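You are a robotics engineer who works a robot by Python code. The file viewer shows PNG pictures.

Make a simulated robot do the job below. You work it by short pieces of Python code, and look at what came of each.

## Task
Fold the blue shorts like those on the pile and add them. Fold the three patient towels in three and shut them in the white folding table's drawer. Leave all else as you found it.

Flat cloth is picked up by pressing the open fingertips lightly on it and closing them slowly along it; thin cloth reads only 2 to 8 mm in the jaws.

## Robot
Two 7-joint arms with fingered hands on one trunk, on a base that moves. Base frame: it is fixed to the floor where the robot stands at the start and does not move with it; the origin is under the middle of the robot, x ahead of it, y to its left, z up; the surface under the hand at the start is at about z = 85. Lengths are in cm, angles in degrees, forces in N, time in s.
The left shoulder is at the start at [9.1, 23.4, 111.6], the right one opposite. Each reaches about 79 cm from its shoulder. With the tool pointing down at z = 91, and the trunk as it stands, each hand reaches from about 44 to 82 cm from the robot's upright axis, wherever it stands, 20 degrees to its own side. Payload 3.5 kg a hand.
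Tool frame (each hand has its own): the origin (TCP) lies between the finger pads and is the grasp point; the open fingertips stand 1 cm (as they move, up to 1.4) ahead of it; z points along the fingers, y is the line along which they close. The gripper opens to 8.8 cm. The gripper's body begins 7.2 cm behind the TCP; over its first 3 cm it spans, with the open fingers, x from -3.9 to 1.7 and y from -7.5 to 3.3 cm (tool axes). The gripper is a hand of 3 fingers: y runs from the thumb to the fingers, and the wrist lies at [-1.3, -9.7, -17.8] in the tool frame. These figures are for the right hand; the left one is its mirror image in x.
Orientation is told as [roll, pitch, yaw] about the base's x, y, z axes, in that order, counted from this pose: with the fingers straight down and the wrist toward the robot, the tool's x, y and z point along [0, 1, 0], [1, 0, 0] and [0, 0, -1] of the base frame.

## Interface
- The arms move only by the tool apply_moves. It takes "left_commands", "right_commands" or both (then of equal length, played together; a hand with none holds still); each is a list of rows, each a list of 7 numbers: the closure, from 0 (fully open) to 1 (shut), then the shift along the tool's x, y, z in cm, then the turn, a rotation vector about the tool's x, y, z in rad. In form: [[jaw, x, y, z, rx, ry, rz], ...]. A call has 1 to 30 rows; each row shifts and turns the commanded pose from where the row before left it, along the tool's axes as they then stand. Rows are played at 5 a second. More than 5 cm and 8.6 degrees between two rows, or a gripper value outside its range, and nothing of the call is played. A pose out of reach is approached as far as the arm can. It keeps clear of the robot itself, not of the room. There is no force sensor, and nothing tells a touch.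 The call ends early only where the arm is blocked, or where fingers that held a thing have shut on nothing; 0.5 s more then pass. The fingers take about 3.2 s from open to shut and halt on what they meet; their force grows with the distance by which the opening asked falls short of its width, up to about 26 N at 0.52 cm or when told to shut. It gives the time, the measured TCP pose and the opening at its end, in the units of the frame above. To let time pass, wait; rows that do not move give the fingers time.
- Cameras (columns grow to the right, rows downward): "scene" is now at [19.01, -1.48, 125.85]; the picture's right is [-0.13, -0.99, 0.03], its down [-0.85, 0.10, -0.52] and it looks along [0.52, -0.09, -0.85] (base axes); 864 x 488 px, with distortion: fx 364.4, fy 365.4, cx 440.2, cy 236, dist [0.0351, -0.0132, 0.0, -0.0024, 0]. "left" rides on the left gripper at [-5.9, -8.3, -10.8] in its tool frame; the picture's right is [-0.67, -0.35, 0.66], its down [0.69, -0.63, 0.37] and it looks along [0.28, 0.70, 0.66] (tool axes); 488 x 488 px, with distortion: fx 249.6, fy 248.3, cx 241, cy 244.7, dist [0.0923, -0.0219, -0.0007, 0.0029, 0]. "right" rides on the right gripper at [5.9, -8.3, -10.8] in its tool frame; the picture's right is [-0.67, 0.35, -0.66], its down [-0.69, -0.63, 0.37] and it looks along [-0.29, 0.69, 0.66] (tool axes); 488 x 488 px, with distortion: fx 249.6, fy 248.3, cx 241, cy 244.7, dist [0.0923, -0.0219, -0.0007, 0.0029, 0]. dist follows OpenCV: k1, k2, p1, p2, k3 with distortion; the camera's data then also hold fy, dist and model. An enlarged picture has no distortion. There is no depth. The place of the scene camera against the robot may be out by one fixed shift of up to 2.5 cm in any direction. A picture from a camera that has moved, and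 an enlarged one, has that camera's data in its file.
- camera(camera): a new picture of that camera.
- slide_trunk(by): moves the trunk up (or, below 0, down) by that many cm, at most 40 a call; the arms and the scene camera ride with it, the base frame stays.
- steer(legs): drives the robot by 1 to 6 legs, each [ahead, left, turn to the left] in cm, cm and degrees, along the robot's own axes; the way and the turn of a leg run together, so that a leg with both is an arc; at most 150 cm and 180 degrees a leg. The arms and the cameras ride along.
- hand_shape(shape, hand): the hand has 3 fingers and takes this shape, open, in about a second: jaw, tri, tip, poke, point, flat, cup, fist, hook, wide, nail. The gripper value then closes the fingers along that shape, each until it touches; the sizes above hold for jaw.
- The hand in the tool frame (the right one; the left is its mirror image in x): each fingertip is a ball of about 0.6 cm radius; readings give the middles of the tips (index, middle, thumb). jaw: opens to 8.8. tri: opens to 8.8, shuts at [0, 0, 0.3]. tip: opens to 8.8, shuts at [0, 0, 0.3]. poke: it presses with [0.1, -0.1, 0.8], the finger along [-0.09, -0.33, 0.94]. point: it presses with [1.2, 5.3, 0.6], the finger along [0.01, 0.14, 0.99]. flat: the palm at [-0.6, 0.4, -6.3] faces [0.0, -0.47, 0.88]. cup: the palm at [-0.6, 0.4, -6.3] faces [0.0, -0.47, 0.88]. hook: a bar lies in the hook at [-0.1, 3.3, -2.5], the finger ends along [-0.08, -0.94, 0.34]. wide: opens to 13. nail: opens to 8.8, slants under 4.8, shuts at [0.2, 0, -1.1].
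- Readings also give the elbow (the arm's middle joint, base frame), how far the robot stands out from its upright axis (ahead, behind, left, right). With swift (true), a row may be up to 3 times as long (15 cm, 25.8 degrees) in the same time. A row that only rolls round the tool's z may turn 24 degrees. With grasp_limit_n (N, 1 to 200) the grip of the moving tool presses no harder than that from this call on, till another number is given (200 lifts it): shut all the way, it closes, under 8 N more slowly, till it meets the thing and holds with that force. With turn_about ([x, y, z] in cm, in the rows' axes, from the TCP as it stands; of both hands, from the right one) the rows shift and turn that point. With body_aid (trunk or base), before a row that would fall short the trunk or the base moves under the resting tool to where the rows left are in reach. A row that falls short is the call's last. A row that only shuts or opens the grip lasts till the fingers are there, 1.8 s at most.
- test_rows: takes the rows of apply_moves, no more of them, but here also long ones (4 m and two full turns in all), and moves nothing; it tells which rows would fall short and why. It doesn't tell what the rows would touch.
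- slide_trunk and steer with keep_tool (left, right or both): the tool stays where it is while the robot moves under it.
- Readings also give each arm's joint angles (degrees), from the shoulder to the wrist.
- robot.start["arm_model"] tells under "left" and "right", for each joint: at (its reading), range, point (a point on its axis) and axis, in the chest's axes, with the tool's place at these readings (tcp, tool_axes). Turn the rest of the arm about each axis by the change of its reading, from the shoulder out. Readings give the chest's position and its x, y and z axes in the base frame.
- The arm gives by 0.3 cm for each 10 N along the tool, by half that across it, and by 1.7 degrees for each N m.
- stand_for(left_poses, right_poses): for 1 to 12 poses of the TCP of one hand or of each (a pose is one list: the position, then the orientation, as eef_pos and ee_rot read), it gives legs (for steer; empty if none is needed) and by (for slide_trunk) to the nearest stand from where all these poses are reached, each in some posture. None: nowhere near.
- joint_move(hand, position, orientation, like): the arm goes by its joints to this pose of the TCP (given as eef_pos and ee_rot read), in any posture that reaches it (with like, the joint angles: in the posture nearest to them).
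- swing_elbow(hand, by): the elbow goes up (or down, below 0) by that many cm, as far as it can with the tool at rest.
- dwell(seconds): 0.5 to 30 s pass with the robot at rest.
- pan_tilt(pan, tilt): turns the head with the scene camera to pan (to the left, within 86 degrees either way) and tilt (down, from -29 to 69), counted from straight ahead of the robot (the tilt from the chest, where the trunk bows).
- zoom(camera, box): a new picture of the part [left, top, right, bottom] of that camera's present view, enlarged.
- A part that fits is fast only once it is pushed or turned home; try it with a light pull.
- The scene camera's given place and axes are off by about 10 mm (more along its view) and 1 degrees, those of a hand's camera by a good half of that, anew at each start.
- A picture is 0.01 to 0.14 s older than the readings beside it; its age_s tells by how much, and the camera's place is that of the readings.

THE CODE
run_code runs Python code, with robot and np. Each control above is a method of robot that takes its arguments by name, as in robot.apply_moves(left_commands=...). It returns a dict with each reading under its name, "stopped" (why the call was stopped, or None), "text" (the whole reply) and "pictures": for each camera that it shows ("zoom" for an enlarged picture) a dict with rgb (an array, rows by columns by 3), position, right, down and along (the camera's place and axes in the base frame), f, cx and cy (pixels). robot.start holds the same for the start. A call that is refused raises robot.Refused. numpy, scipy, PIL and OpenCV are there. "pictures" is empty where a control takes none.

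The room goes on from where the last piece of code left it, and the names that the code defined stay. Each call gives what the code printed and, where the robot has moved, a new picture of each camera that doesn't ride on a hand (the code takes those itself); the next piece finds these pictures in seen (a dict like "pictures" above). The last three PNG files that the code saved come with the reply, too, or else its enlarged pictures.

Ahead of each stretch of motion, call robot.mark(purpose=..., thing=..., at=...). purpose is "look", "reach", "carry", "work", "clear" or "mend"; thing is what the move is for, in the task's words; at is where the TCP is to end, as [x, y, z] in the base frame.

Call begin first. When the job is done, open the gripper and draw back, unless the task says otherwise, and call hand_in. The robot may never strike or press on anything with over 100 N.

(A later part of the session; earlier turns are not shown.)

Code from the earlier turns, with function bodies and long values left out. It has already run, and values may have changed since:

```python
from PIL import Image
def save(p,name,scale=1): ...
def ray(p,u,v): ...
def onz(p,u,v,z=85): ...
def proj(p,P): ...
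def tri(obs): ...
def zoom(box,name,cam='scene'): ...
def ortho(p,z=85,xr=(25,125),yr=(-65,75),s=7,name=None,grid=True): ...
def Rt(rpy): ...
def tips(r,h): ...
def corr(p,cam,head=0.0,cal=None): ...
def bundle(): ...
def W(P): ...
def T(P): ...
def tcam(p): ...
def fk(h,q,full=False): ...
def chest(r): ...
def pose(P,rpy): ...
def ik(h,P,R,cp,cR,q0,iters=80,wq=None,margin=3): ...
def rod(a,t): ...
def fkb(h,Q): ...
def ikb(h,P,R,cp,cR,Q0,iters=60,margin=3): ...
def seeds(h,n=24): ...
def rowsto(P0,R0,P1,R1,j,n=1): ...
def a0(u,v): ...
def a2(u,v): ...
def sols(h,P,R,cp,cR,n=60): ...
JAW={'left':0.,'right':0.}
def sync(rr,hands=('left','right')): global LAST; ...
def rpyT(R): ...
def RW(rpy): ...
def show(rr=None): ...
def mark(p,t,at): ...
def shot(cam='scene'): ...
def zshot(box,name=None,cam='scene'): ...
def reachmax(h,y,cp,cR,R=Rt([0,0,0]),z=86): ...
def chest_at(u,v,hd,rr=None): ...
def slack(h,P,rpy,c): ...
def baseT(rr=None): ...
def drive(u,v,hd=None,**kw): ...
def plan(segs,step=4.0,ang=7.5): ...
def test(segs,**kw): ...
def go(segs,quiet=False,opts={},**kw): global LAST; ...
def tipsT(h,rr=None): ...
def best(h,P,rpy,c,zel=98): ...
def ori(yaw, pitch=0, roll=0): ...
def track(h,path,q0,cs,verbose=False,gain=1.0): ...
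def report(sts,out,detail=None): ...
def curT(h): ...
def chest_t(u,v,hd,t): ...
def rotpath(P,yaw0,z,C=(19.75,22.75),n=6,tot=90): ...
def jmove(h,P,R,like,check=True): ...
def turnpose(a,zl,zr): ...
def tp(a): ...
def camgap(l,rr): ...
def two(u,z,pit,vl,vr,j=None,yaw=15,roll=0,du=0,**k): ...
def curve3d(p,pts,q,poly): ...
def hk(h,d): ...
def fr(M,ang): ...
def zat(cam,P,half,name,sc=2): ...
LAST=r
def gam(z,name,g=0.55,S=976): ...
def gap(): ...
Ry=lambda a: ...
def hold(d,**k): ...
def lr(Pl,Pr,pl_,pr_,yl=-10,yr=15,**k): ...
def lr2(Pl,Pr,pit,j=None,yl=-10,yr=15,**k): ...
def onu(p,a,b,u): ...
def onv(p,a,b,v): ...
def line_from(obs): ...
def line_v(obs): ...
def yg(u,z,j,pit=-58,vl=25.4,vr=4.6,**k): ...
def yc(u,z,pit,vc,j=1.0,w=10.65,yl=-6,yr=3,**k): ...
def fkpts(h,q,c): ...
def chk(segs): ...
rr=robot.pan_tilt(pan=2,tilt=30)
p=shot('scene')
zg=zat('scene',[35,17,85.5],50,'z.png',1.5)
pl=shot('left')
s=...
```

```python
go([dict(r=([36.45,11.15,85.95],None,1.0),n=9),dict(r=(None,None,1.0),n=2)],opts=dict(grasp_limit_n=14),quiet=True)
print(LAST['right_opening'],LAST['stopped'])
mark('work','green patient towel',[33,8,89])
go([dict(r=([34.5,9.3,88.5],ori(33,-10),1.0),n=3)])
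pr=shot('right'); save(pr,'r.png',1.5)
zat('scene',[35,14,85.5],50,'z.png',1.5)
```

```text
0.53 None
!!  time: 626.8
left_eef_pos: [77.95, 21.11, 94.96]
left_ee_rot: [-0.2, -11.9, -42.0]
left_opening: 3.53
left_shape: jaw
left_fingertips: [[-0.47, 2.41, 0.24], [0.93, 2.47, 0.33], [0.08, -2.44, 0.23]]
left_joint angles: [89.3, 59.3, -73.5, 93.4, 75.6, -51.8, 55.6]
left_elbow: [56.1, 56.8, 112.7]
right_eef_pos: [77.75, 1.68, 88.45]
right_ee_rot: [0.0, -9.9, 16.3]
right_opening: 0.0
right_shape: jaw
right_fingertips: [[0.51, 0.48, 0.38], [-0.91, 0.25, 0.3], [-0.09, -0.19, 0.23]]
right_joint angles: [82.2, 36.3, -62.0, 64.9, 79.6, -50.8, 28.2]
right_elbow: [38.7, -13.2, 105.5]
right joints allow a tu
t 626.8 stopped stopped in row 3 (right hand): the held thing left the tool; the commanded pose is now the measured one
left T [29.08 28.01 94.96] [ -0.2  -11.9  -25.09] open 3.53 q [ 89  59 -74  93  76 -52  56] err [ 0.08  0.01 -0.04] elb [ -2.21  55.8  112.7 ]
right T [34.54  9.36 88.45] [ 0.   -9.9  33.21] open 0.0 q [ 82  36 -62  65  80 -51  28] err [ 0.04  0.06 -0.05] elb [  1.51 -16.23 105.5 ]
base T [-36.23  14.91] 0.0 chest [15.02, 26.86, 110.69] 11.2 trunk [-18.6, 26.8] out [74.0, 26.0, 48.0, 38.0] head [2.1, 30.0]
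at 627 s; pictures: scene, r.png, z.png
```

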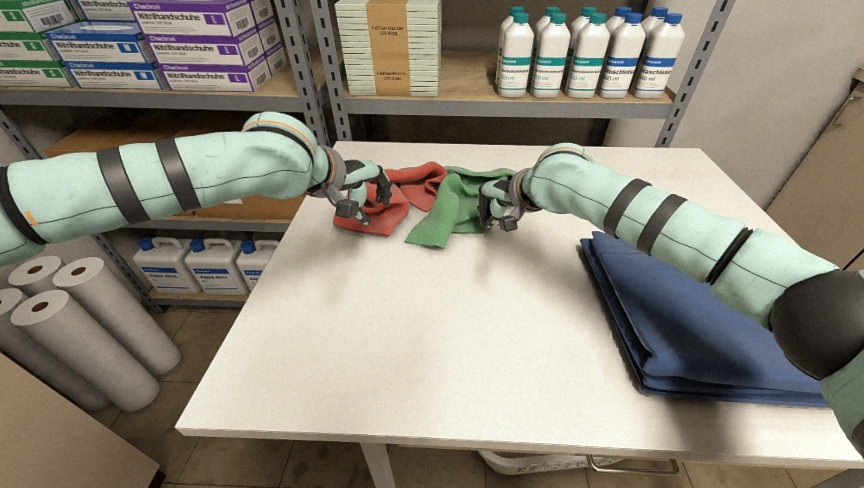

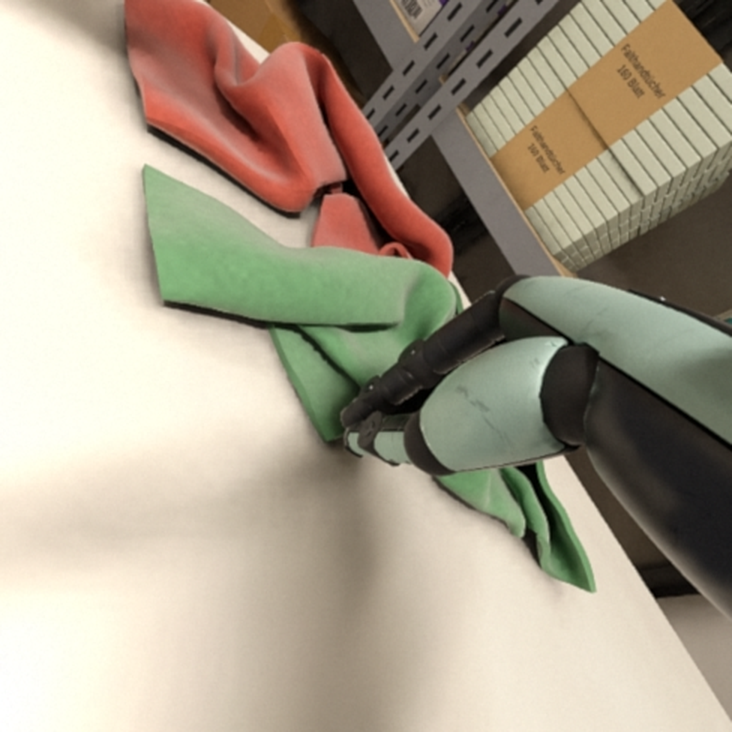

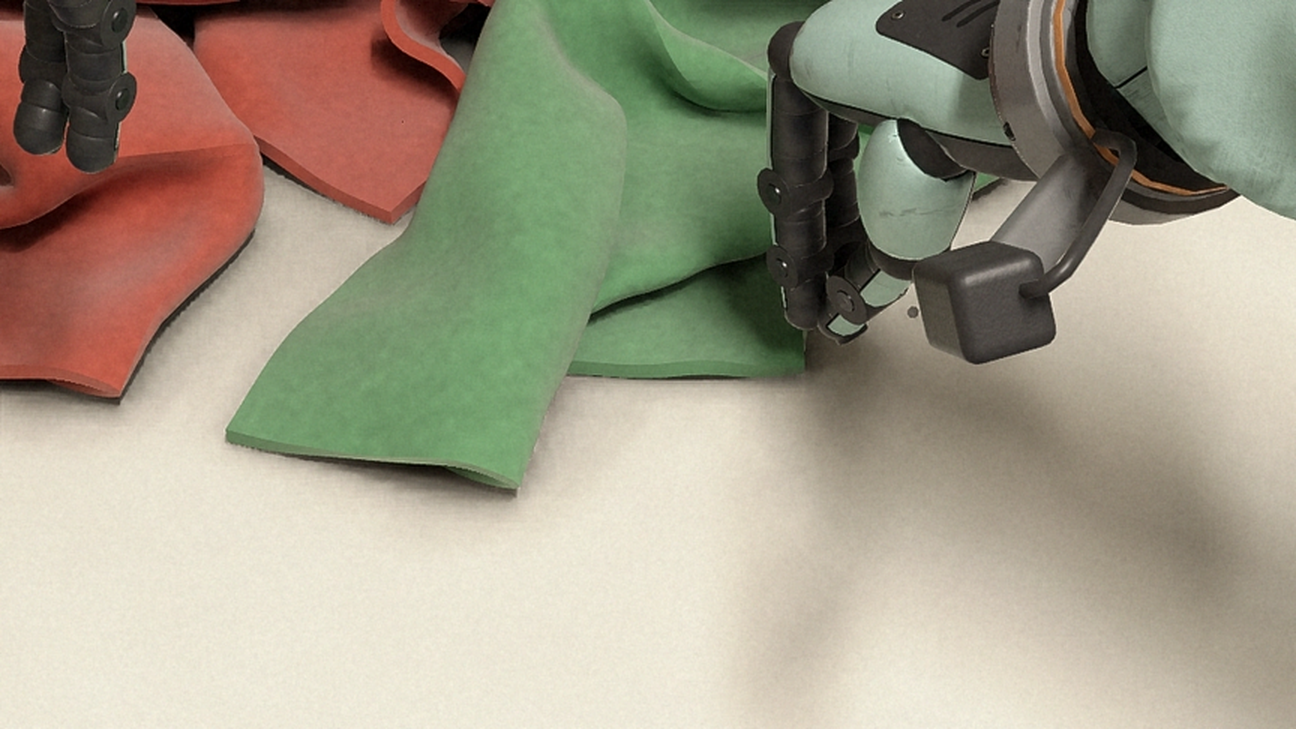

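```python
mark('mend','green patient towel',[31.5,3,86.3])
JAW['right']=1.0
def fingers_at(P,yaw,pit,j):
    # TCP such that the two fingertips' middle lies at P (ball centre)
    R=ori(yaw,pit);y=0.6+4.4*(1-j)
    return (np.array(P,float)-R@np.array([0,y,0.28]),R,j)
s=[dict(r=fingers_at([37.8,11.9,88],35,8,0.6),l=fingers_at([33.6,23.2,89],-30,8,0.6),n=6),
   dict(r=fingers_at([37.8,11.9,85.85],35,8,0.6),l=fingers_at([33.6,23.2,85.9],-30,8,0.6),n=4),
   dict(r=fingers_at([33,3.5,85.85],30,8,0.6),l=fingers_at([32,24,85.9],-25,8,0.6),n=7)]
print(camgap(s[1]['l'][:2],s[1]['r'][:2]))
if test(s):
    go(s)
    print(tipsT('right'),tipsT('left'))
    pr=shot('right'); save(pr,'r.png',1.5)
    pl=shot('left'); save(pl,'l.png',1.5)
    zg=zat('scene',[35,14,85.5],70,'z.png',1.5)
```

```text
11.930633506390235
17 rows: every row is in reach
t 630.8 stopped None
left T [29.97 24.8  86.63] [ -0.5    7.9  -25.19] open 3.35 q [ 91  41 -79  68  97 -64  42] err [ 0.06 -0.17  0.12] elb [  1.84  47.31 110.1 ]
right T [30.77  2.24 86.54] [-0.1   6.8  29.81] open 3.53 q [ 82  42 -63  67  93 -70  31] err [-0.24 -0.11  0.08] elb [  0.84 -18.84 106.6 ]
base T [-36.23  14.91] 0.0 chest [14.88, 26.81, 110.71] 11.1 trunk [-18.6, 26.8] out [72.0, 26.0, 39.0, 41.0] head [2.1, 30.0]
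[[32.6   3.82 86.02]
 [33.21  2.62 85.97]
 [28.63  1.12 86.65]] [[31.84 23.41 85.93]
 [32.31 24.66 85.97]
 [27.79 25.91 86.74]]
at 631 s; pictures: scene, r.png, l.png, z.png
```

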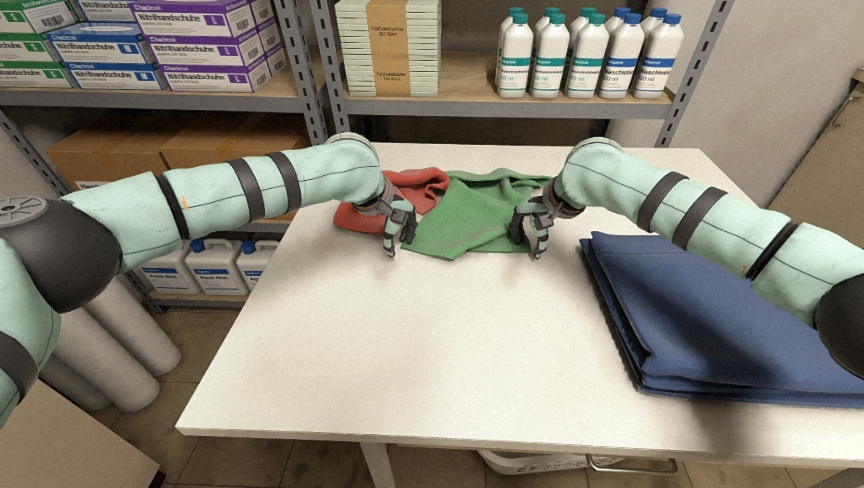

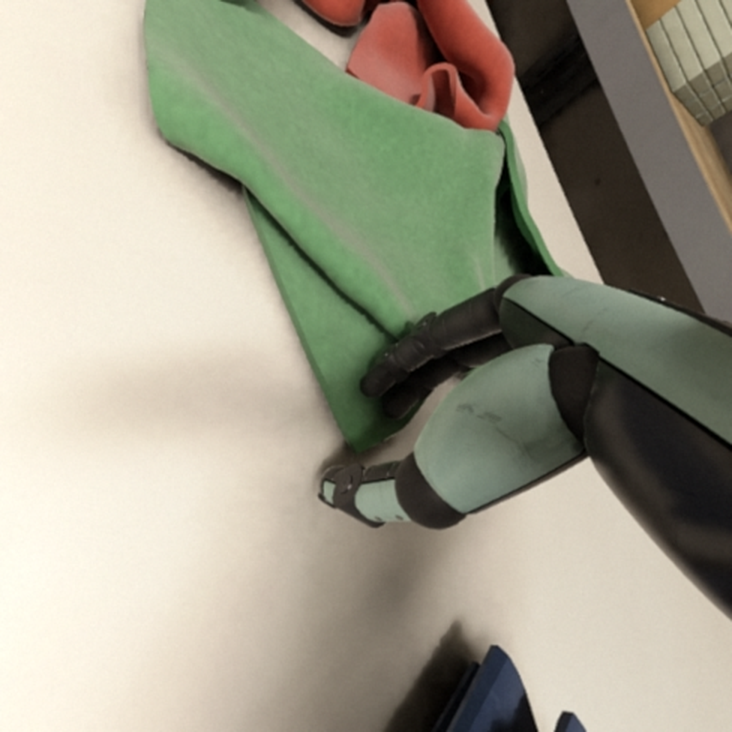

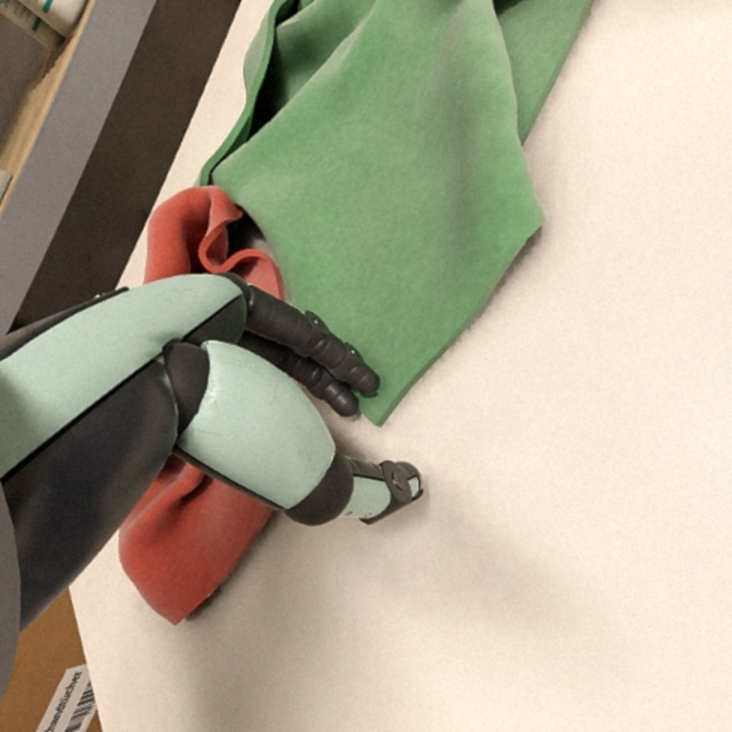

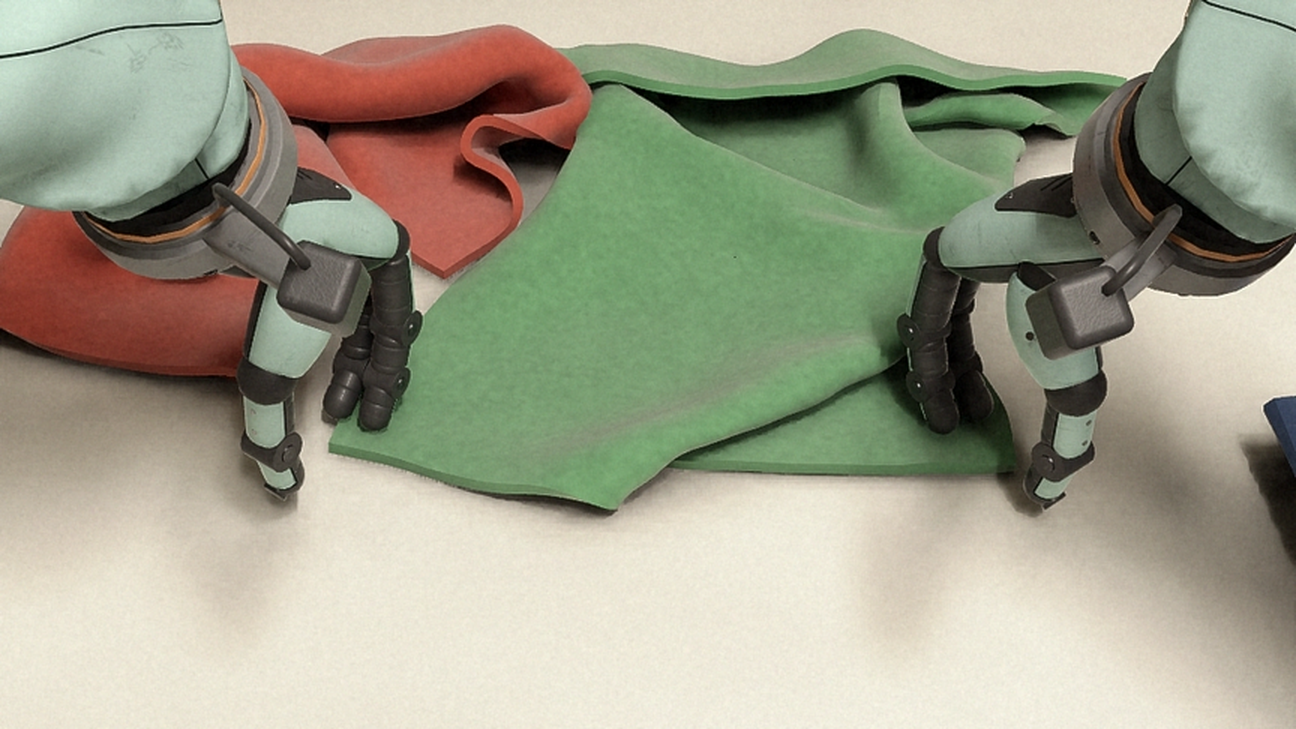

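```python
mark('work','green patient towel',[12,0,86.5])
s=[dict(r=fingers_at([28,1.0,85.85],27,7,0.6),l=fingers_at([27,25.3,85.85],-22,7,0.6),n=5),
   dict(r=fingers_at([15,1.4,85.85],22,5,0.6),l=fingers_at([14,26.2,85.85],-18,5,0.6),n=9)]
chk(s)
if test(s):
    go(s)
    print(tipsT('right'),tipsT('left'))
    pr=shot('right'); save(pr,'r.png',1.5)
    pl=shot('left'); save(pl,'l.png',1.5)
    zg=zat('scene',[25,14,85.5],110,'z.png',1.5)
```

```text
l [29.9 25.  86.5] e0.0 m63 elb [  2.  47. 110.] wr [ 24.  29. 105.]
l [24.9 26.2 86.4] e0.0 m57 elb [  0.  52. 111.] wr [ 18.  30. 105.]
l [11.8 26.9 86.3] e0.0 m21 elb [ -3.  57. 113.] wr [  4.  31. 105.]
r [31.   2.4 86.5] e0.0 m60 elb [  1. -18. 107.] wr [ 25.  -2. 105.]
r [25.9 -0.  86.4] e0.0 m60 elb [ -1. -24. 107.] wr [ 20.  -5. 105.]
r [12.8  0.5 86.3] e0.0 m22 elb [ -6. -30. 108.] wr [  6.  -4. 105.]
14 rows: every row is in reach
t 634.2 stopped None
left T [11.76 26.86 86.46] [ -0.4    4.7  -18.29] open 3.56 q [ 90  63 -86 124  72 -72  95] err [-0.03 -0.06  0.13] elb [ -3.4   57.32 113.2 ]
right T [12.67  0.52 86.39] [ 0.4   3.7  22.21] open 3.41 q [ 72  66 -66 123  74 -76  79] err [-0.17 -0.01  0.06] elb [ -6.49 -30.16 108.  ]
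base T [-36.23  14.91] 0.0 chest [14.77, 26.9, 110.75] 11.0 trunk [-18.6, 26.8] out [54.0, 26.0, 49.0, 52.0] head [2.1, 30.0]
[[14.57  1.85 85.77]
 [15.21  0.46 85.9 ]
 [10.39 -0.3  86.37]] [[13.81 25.67 86.01]
 [14.11 27.03 86.  ]
 [ 9.45 27.7  86.43]]
at 634 s; pictures: scene, r.png, l.png, z.png
```

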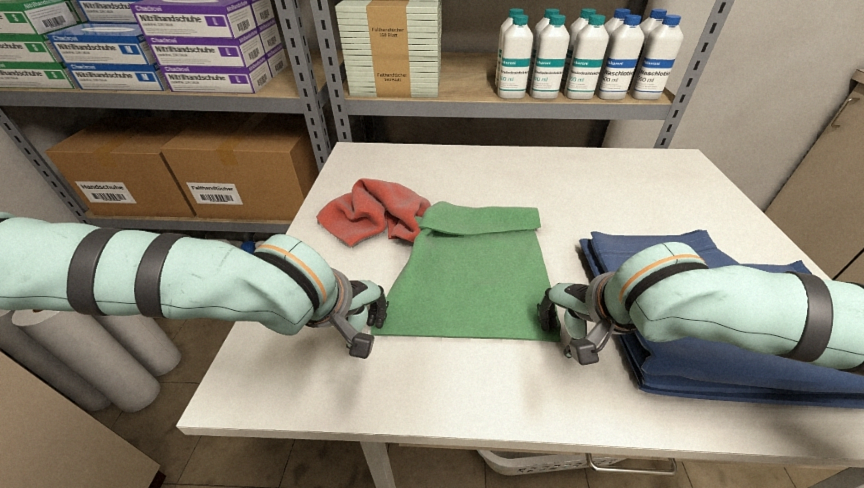

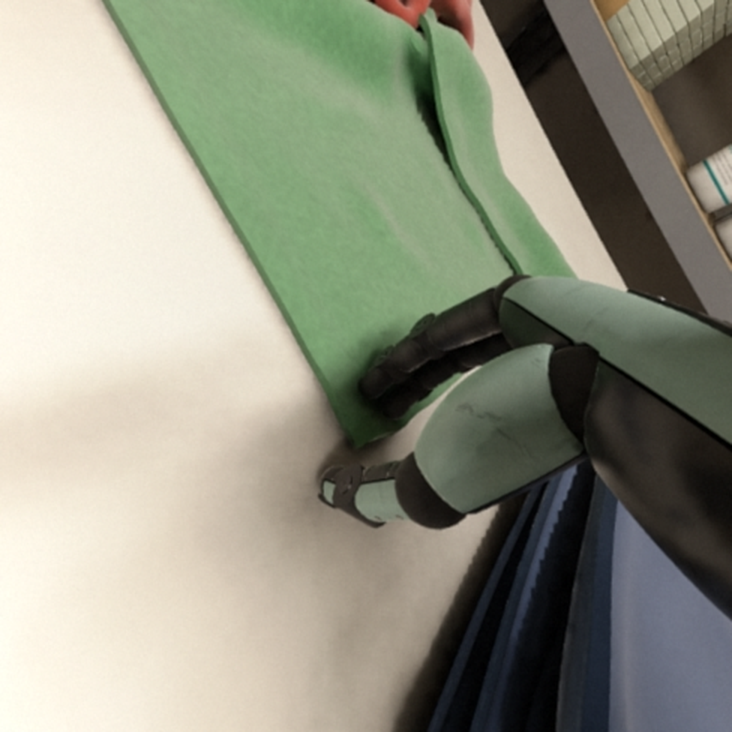

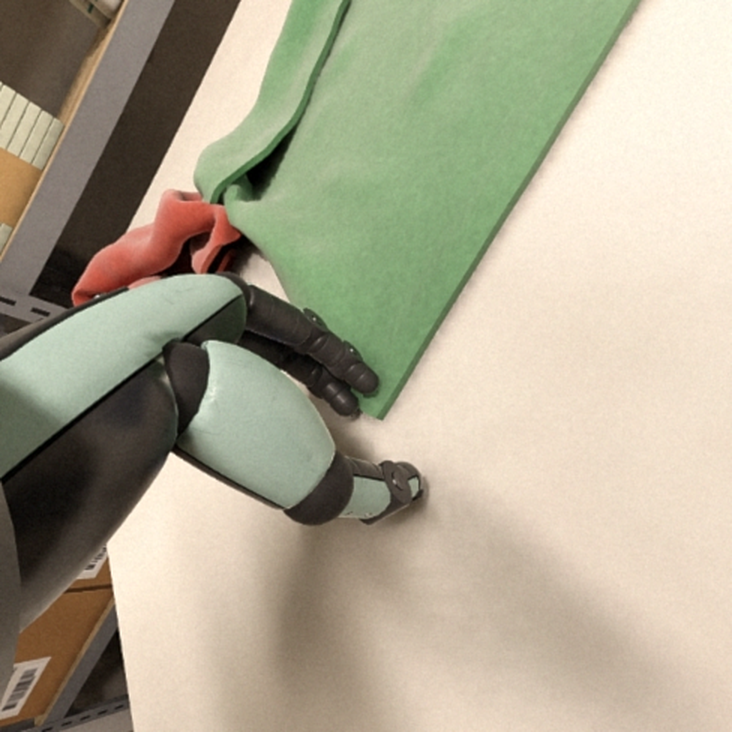

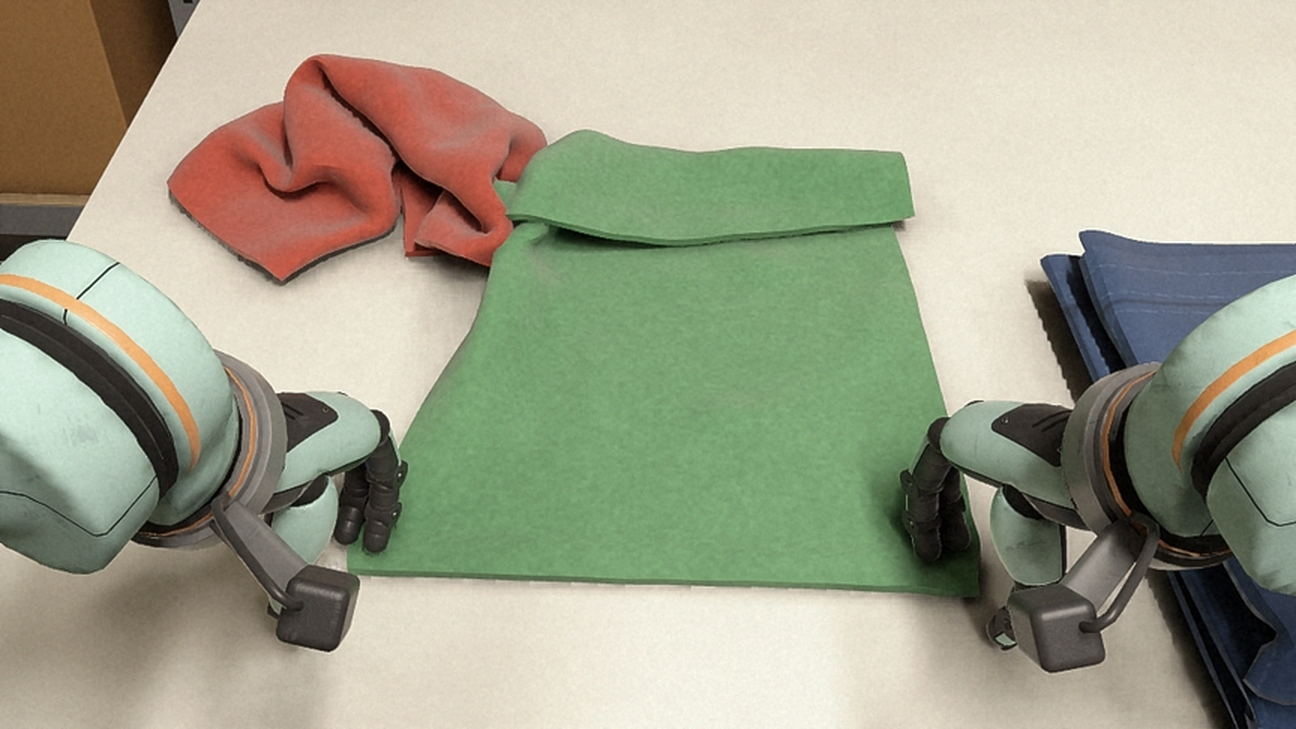

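```python
ortho(zg,85.8,(8,56),(-8,46),18,'o.png')
zk=zat('scene',[40,23,87],28,'z.png',1.5)
zl=zshot([90,90,210,210],'zl.png','left')
```

```text
at 634 s; pictures: o.png, z.png, zl.png
```

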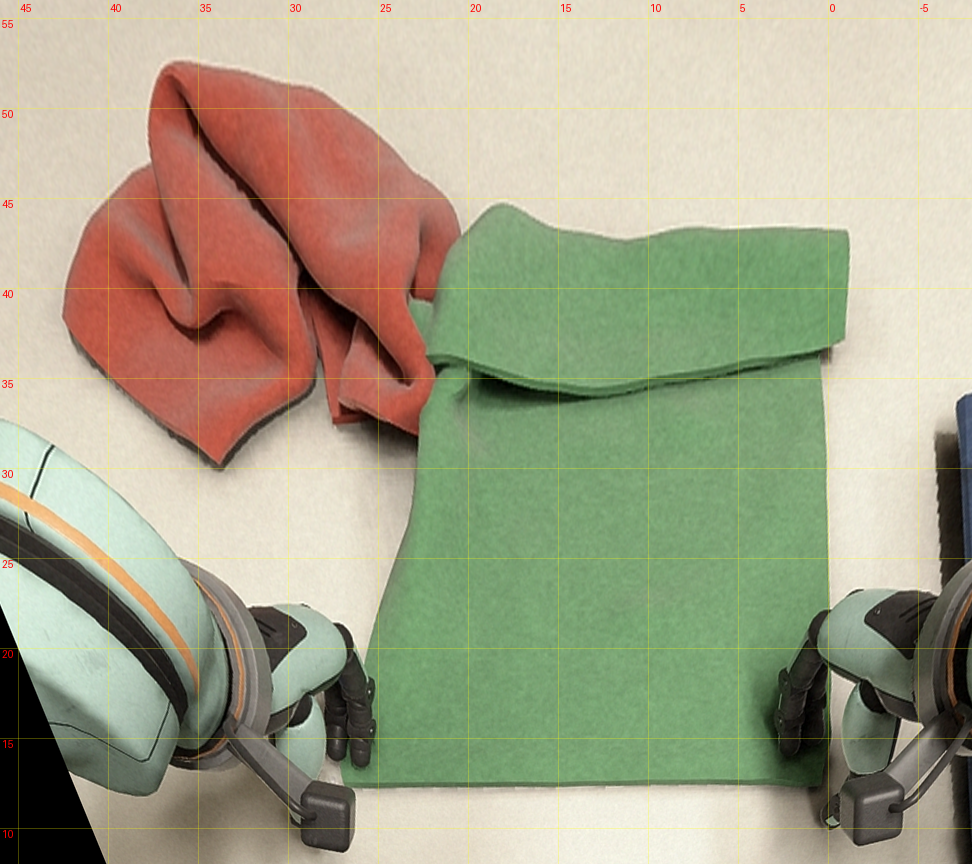

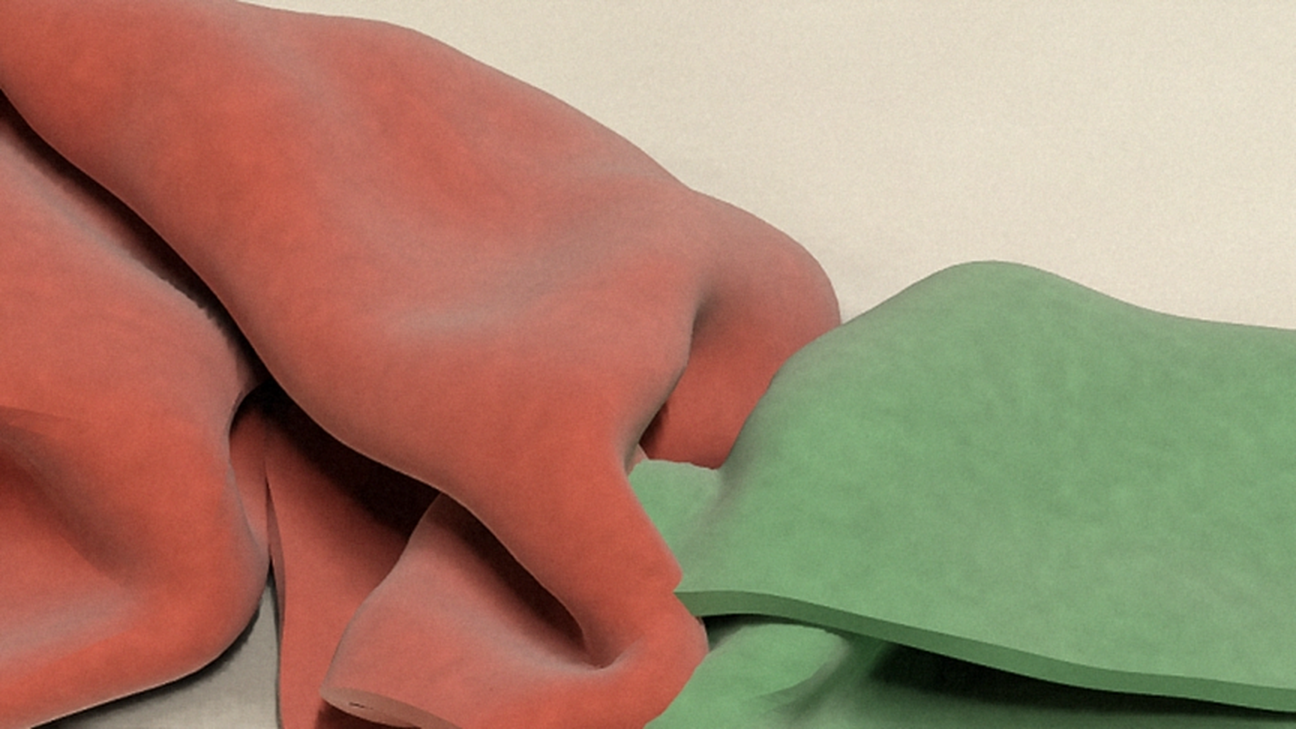

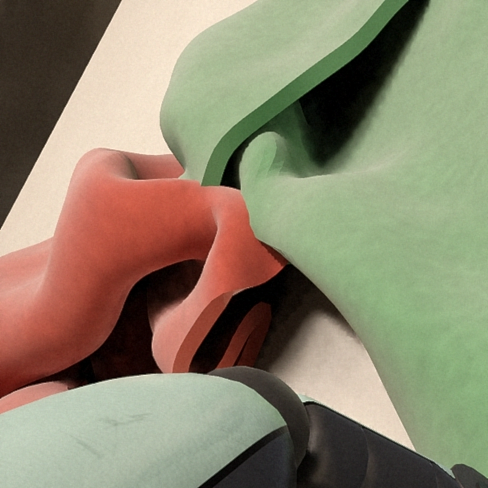

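```python
pts=[(515,219),(560,226),(590,234),(620,241),(680,245),(760,237),(850,228),(912,218)]
poly=[(428,25),(432,60),(438,110),(447,150),(462,190),(487,232),(518,275)]
try:
    r=curve3d(zg,np.array(pts)/1.5,pr,np.array(poly)/1.5);print(r)
except Exception as e: print(e)
poly=[(215,203),(228,180),(262,160),(295,122),(318,70),(348,5)]
r=curve3d(zg,np.array(pts)/1.5,pl,np.array(poly)/1.5);print(r)
```

```text
[[32.92 21.17 88.56  0.32]
 [32.32 18.94 88.35  0.  ]
 [32.76 17.35 87.48  0.01]
 [33.06 15.72 86.79  0.01]
 [33.95 12.43 85.82  0.02]
 [35.46  7.86 85.28  0.01]
 [35.56  3.11 85.91  0.23]
 [32.82  1.82 87.88  1.8 ]]
[[32.56 21.35 88.55  0.  ]
 [32.49 18.98 88.23  0.04]
 [32.96 17.33 87.28  0.04]
 [33.16 15.75 86.71  0.03]
 [33.77 12.4  85.96  0.04]
 [34.86  7.92 85.77  0.03]
 [36.79  2.69 85.12  0.1 ]
 [41.97 -1.51 82.56  0.99]]
at 634 s; pictures: none, as the robot has not moved
```

```python
def thumb_at(P,yaw,pit,j,roll=0):
    R=ori(yaw,pit,roll);y=0.7+4.3*(1-j)
    return (np.array(P,float)-R@np.array([0,-y,0.2]),R,j)
mark('reach','green patient towel',[38,17.5,88.5])
s=[dict(r=([14,1.5,89.5],ori(20,0),0.55),n=2),dict(r=thumb_at([27,15,89],12,-36,0.3)),dict(r=thumb_at([31,16.7,86.4],10,-40,0.3),n=3),dict(r=thumb_at([34.6,17,86.35],10,-40,0.3),n=4)]
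s2=[dict(r=thumb_at([36,11,86.7],10,-40,0.3),n=4),dict(r=thumb_at([37.4,4.3,86.8],10,-40,0.3),n=5)]
chk(s+s2)
if test(s+s2):
    go(s)
    print(tipsT('right'))
    pr=shot('right'); save(pr,'r.png',1.5)
    pl=shot('left'); save(pl,'l.png',1.5)
```

```text
r [12.8  0.5 86.3] e0.0 m23 elb [ -6. -30. 108.] wr [  6.  -4. 105.]
r [14.   1.5 89.5] e0.0 m21 elb [ -6. -29. 109.] wr [  5.  -3. 107.]
r [29.8 15.6 91.3] e0.0 m23 elb [  0. -16. 101.] wr [ 12.  11. 100.]
r [33.7 17.2 88.9] e0.0 m48 elb [  1. -12. 100.] wr [15. 13. 96.]
r [37.3 17.5 88.9] e0.0 m44 elb [  1.  -9. 101.] wr [19. 13. 96.]
r [38.7 11.5 89.2] e0.0 m47 elb [  1. -14. 102.] wr [20.  7. 97.]
r [40.1  4.8 89.3] e0.0 m55 elb [  0. -18. 103.] wr [22.  0. 97.]
24 rows: every row is in reach
t 638.3 stopped None
left T [11.78 26.94 86.47] [ -0.4    4.7  -18.19] open 3.56 q [ 90  63 -86 124  73 -73  95] err [-0.    0.02  0.14] elb [ -3.4   57.32 113.3 ]
right T [36.99 17.39 88.94] [  0.4  -40.7    9.51] open 6.14 q [ 78  22 -68  67   6 -57 104] err [-0.28 -0.08  0.05] elb [  1.17  -9.96 100.7 ]
base T [-36.23  14.91] 0.0 chest [14.93, 26.91, 110.67] 11.1 trunk [-18.6, 26.8] out [77.0, 26.0, 49.0, 32.0] head [2.1, 30.0]
[[39.82 18.41 91.01]
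 [40.16 17.   91.13]
 [34.39 16.96 86.3 ]]
at 638 s; pictures: scene, r.png, l.png
```

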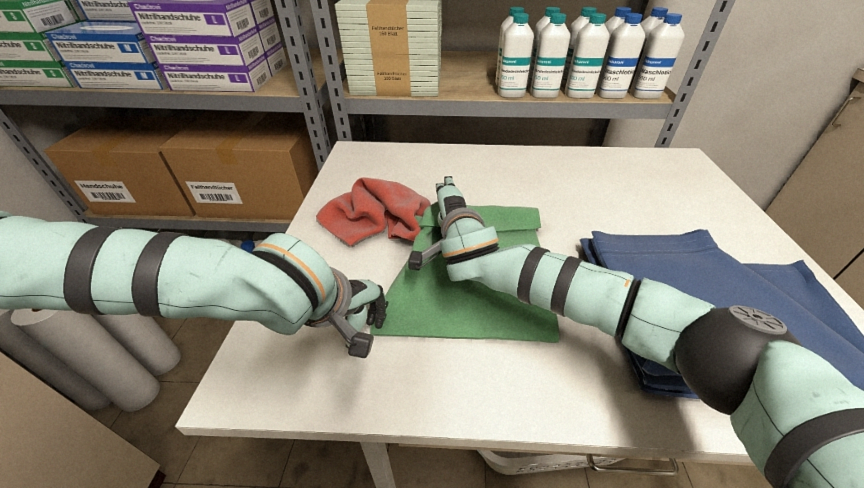

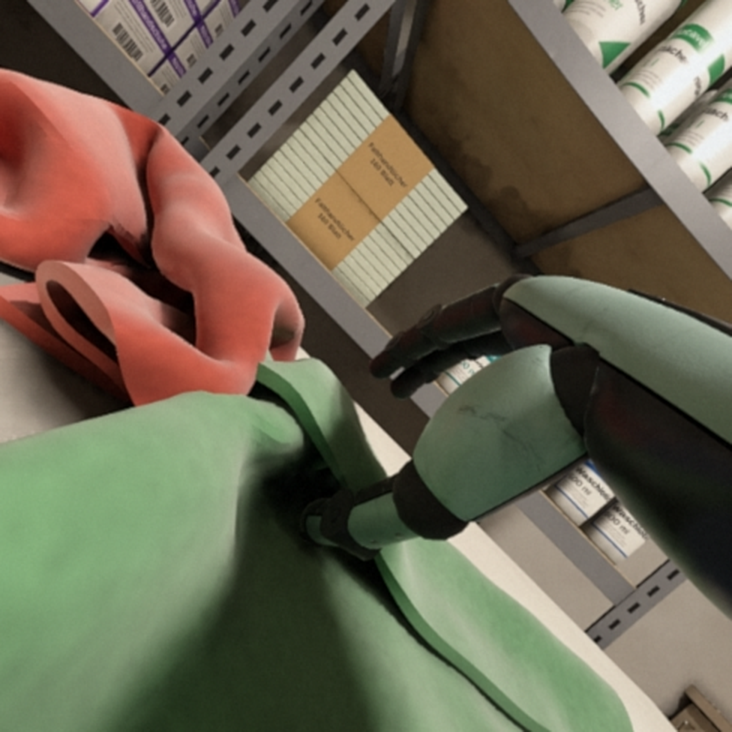

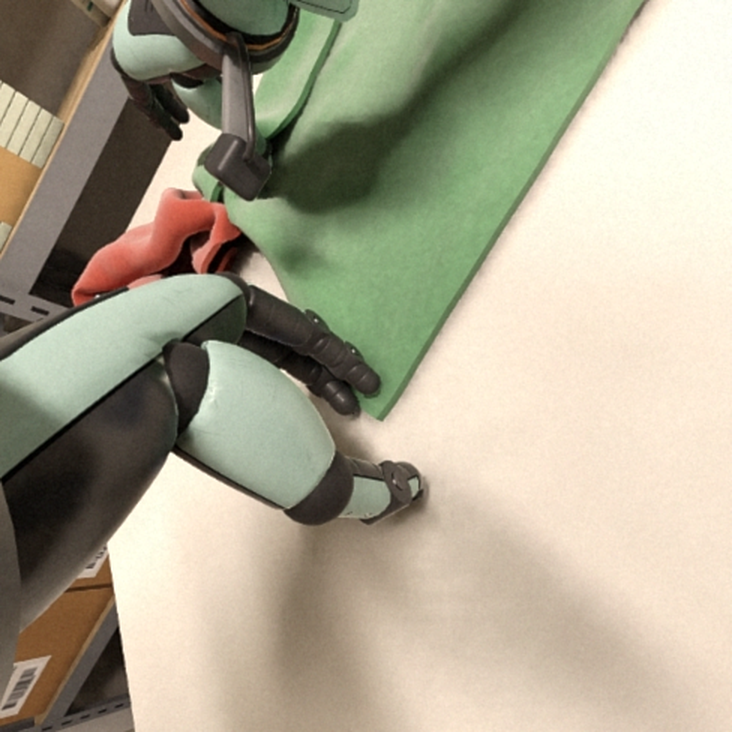

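```python
zr=zshot([150,220,330,400],None,'right');save(gam(zr,None,1,1) if False else zr,'zr.png',2)
im=zr['rgb'].astype(float)/255;Image.fromarray((im**0.55*255).astype(np.uint8)).resize((976,976),Image.LANCZOS).save('zr.png')
for P in [(32.96,17.33,87.3),(33.16,15.75,86.7),(33.8,12.4,85.96),(32.5,19,88.2),(34.39,16.96,86.3)]: print(P,np.round(proj(zr,P)[0]*2))
```

```text
(32.96, 17.33, 87.3) [386. 687.]
(33.16, 15.75, 86.7) [471. 857.]
(33.8, 12.4, 85.96) [ 674. 1116.]
(32.5, 19, 88.2) [310. 480.]
(34.39, 16.96, 86.3) [339. 708.]
at 638 s; pictures: zr.png
```

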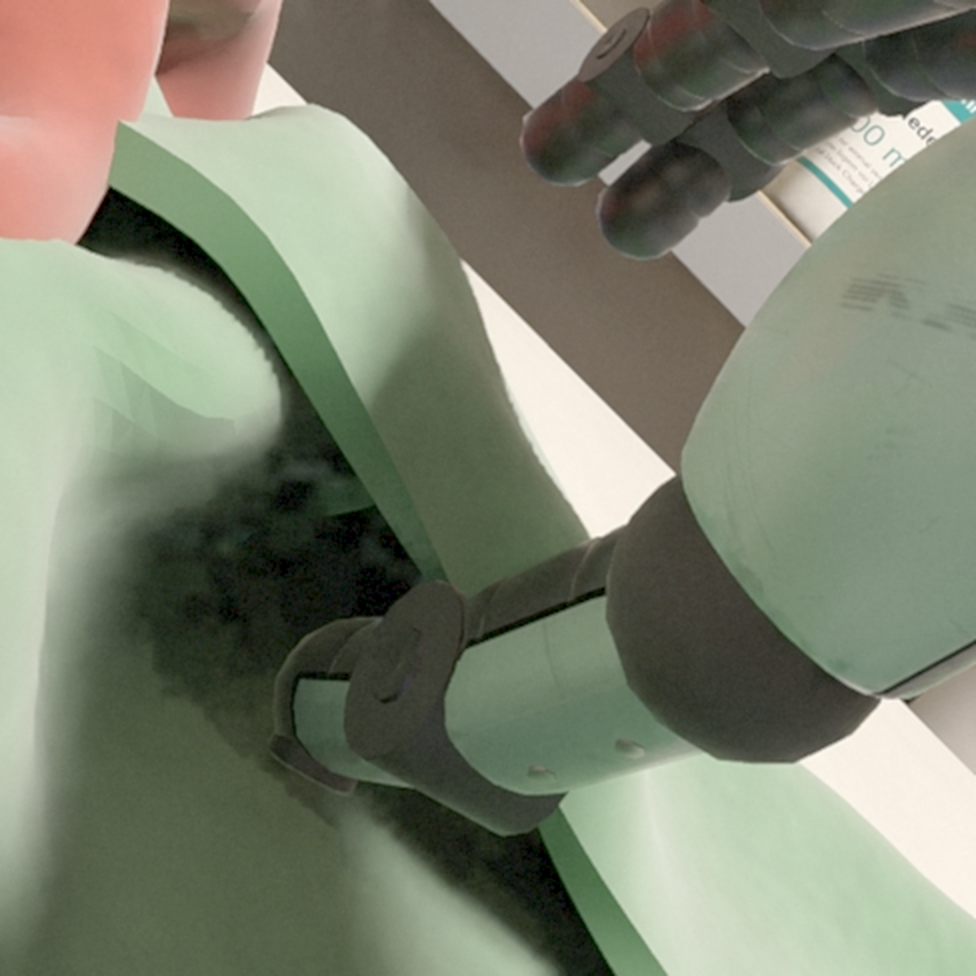

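```python
s2=[dict(r=thumb_at([35.6,15.5,86.7],6,-47,0.42),n=3),dict(r=thumb_at([36.6,10.5,86.9],3,-47,0.45),n=4)]
chk(s2)
if test(s2):
    go(s2)
    print(tipsT('right'))
    pr=shot('right'); save(pr,'r.png',1.5)
    pl=shot('left'); save(pl,'l.png',1.5)
    zat('scene',[37,11,86],60,'z.png',1.5)
```

```text
r [37.3 17.5 88.9] e0.0 m44 elb [  1.  -9. 101.] wr [19. 13. 96.]
r [37.6 15.7 89.2] e0.0 m44 elb [  1. -10.  99.] wr [18. 12. 94.]
r [38.5 10.6 89.3] e0.0 m46 elb [  0. -13.  99.] wr [19.  8. 94.]
7 rows: every row is in reach
t 640.1 stopped None
left T [11.78 26.93 86.46] [ -0.4    4.8  -18.19] open 3.56 q [ 90  63 -86 124  73 -72  95] err [-0.01  0.01  0.13] elb [ -3.4   57.32 113.3 ]
right T [38.19 10.5  89.22] [  0.6  -47.4    2.61] open 4.93 q [ 73  28 -66  71  -5 -61 112] err [-0.35 -0.1  -0.06] elb [  0.09 -13.63  99.1 ]
base T [-36.23  14.91] 0.0 chest [14.9, 26.88, 110.7] 11.1 trunk [-18.6, 26.8] out [78.0, 26.0, 49.0, 36.0] head [2.1, 30.0]
[[40.39 11.06 91.22]
 [40.53  9.71 91.26]
 [36.35 10.54 86.79]]
at 640 s; pictures: scene, r.png, l.png, z.png
```

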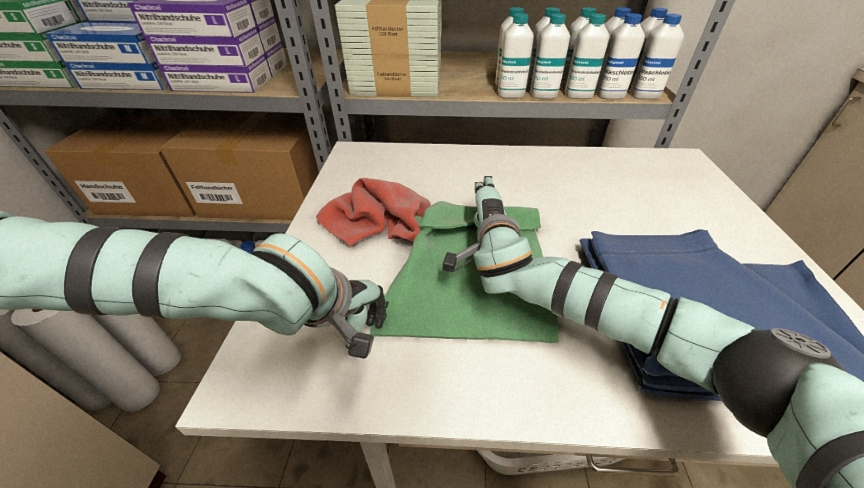

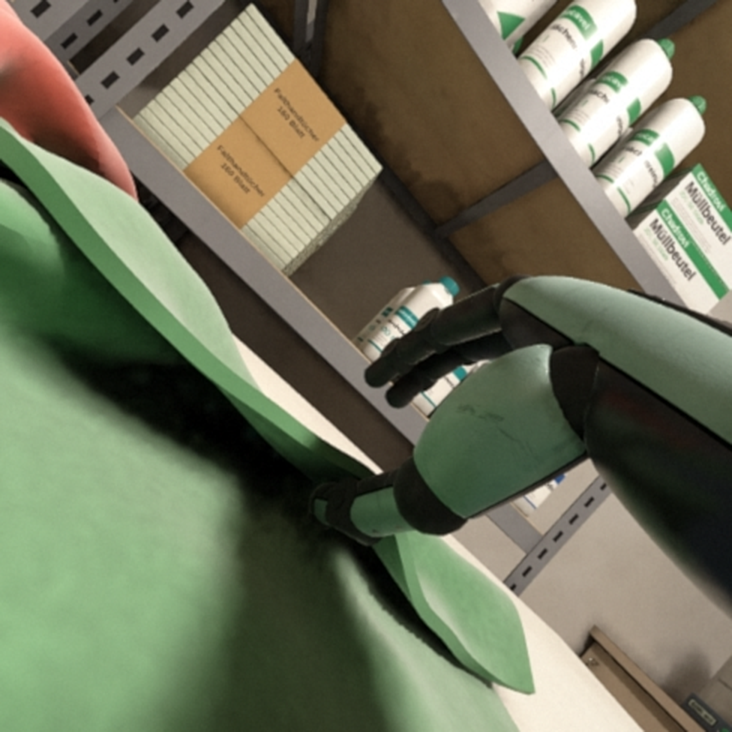

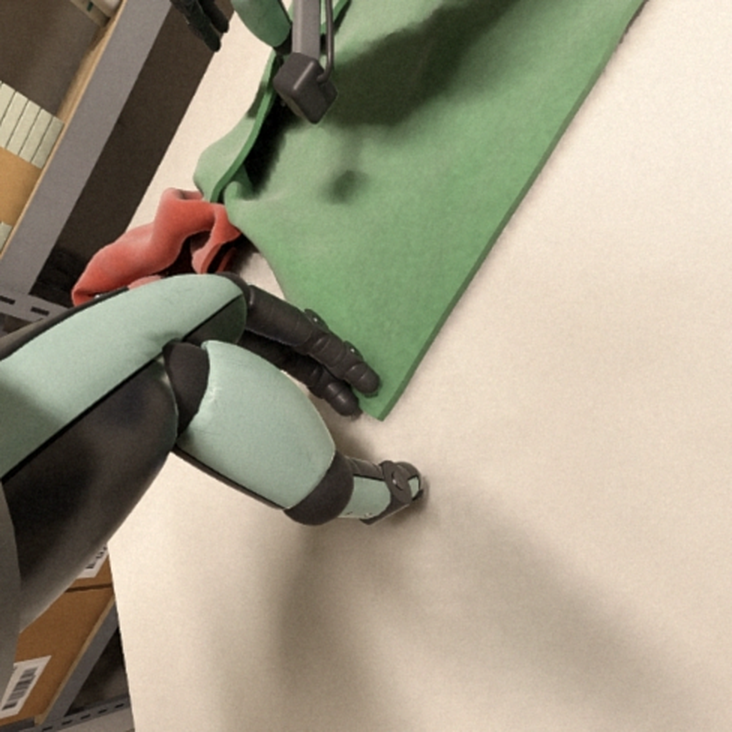

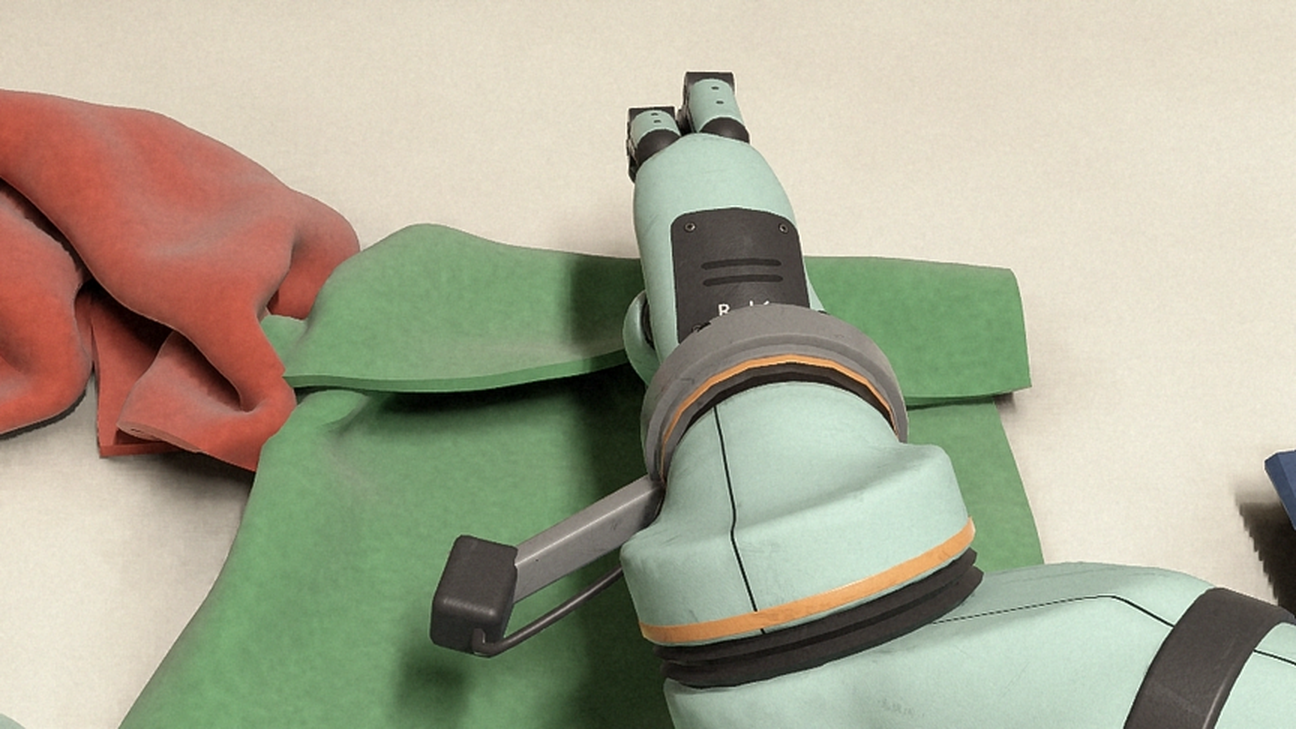

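```python
s2=[dict(r=thumb_at([38.0,3.6,86.9],3,-47,0.5),n=5),dict(r=thumb_at([38.1,3.6,87.0],3,-47,1.0),n=9),dict(r=(None,None,1.0),n=2)]
if test(s2):
    go(s2,opts=dict(grasp_limit_n=12))
    print(tipsT('right'))
    pr=shot('right'); save(pr,'r.png',1.5)
    zat('scene',[37,11,86],60,'z.png',1.5)
```

```text
16 rows: every row is in reach
t 643.8 stopped None
left T [11.77 26.92 86.45] [ -0.4    4.8  -18.19] open 3.6 q [ 90  63 -86 124  73 -72  95] err [-0.02 -0.    0.12] elb [ -3.4   57.32 113.3 ]
right T [38.14  3.51 87.62] [  0.6  -47.4    2.61] open 0.0 q [ 69  37 -67  75  -8 -56 115] err [-0.29 -0.11 -0.03] elb [ -1.37 -18.78  99.2 ]
base T [-36.23  14.91] 0.0 chest [14.89, 26.87, 110.72] 11.1 trunk [-18.6, 26.8] out [76.0, 26.0, 49.0, 41.0] head [2.1, 30.0]
[[38.52  4.13 87.51]
 [38.63  2.54 87.4 ]
 [37.78  3.58 86.79]]
at 644 s; pictures: scene, r.png, z.png
```

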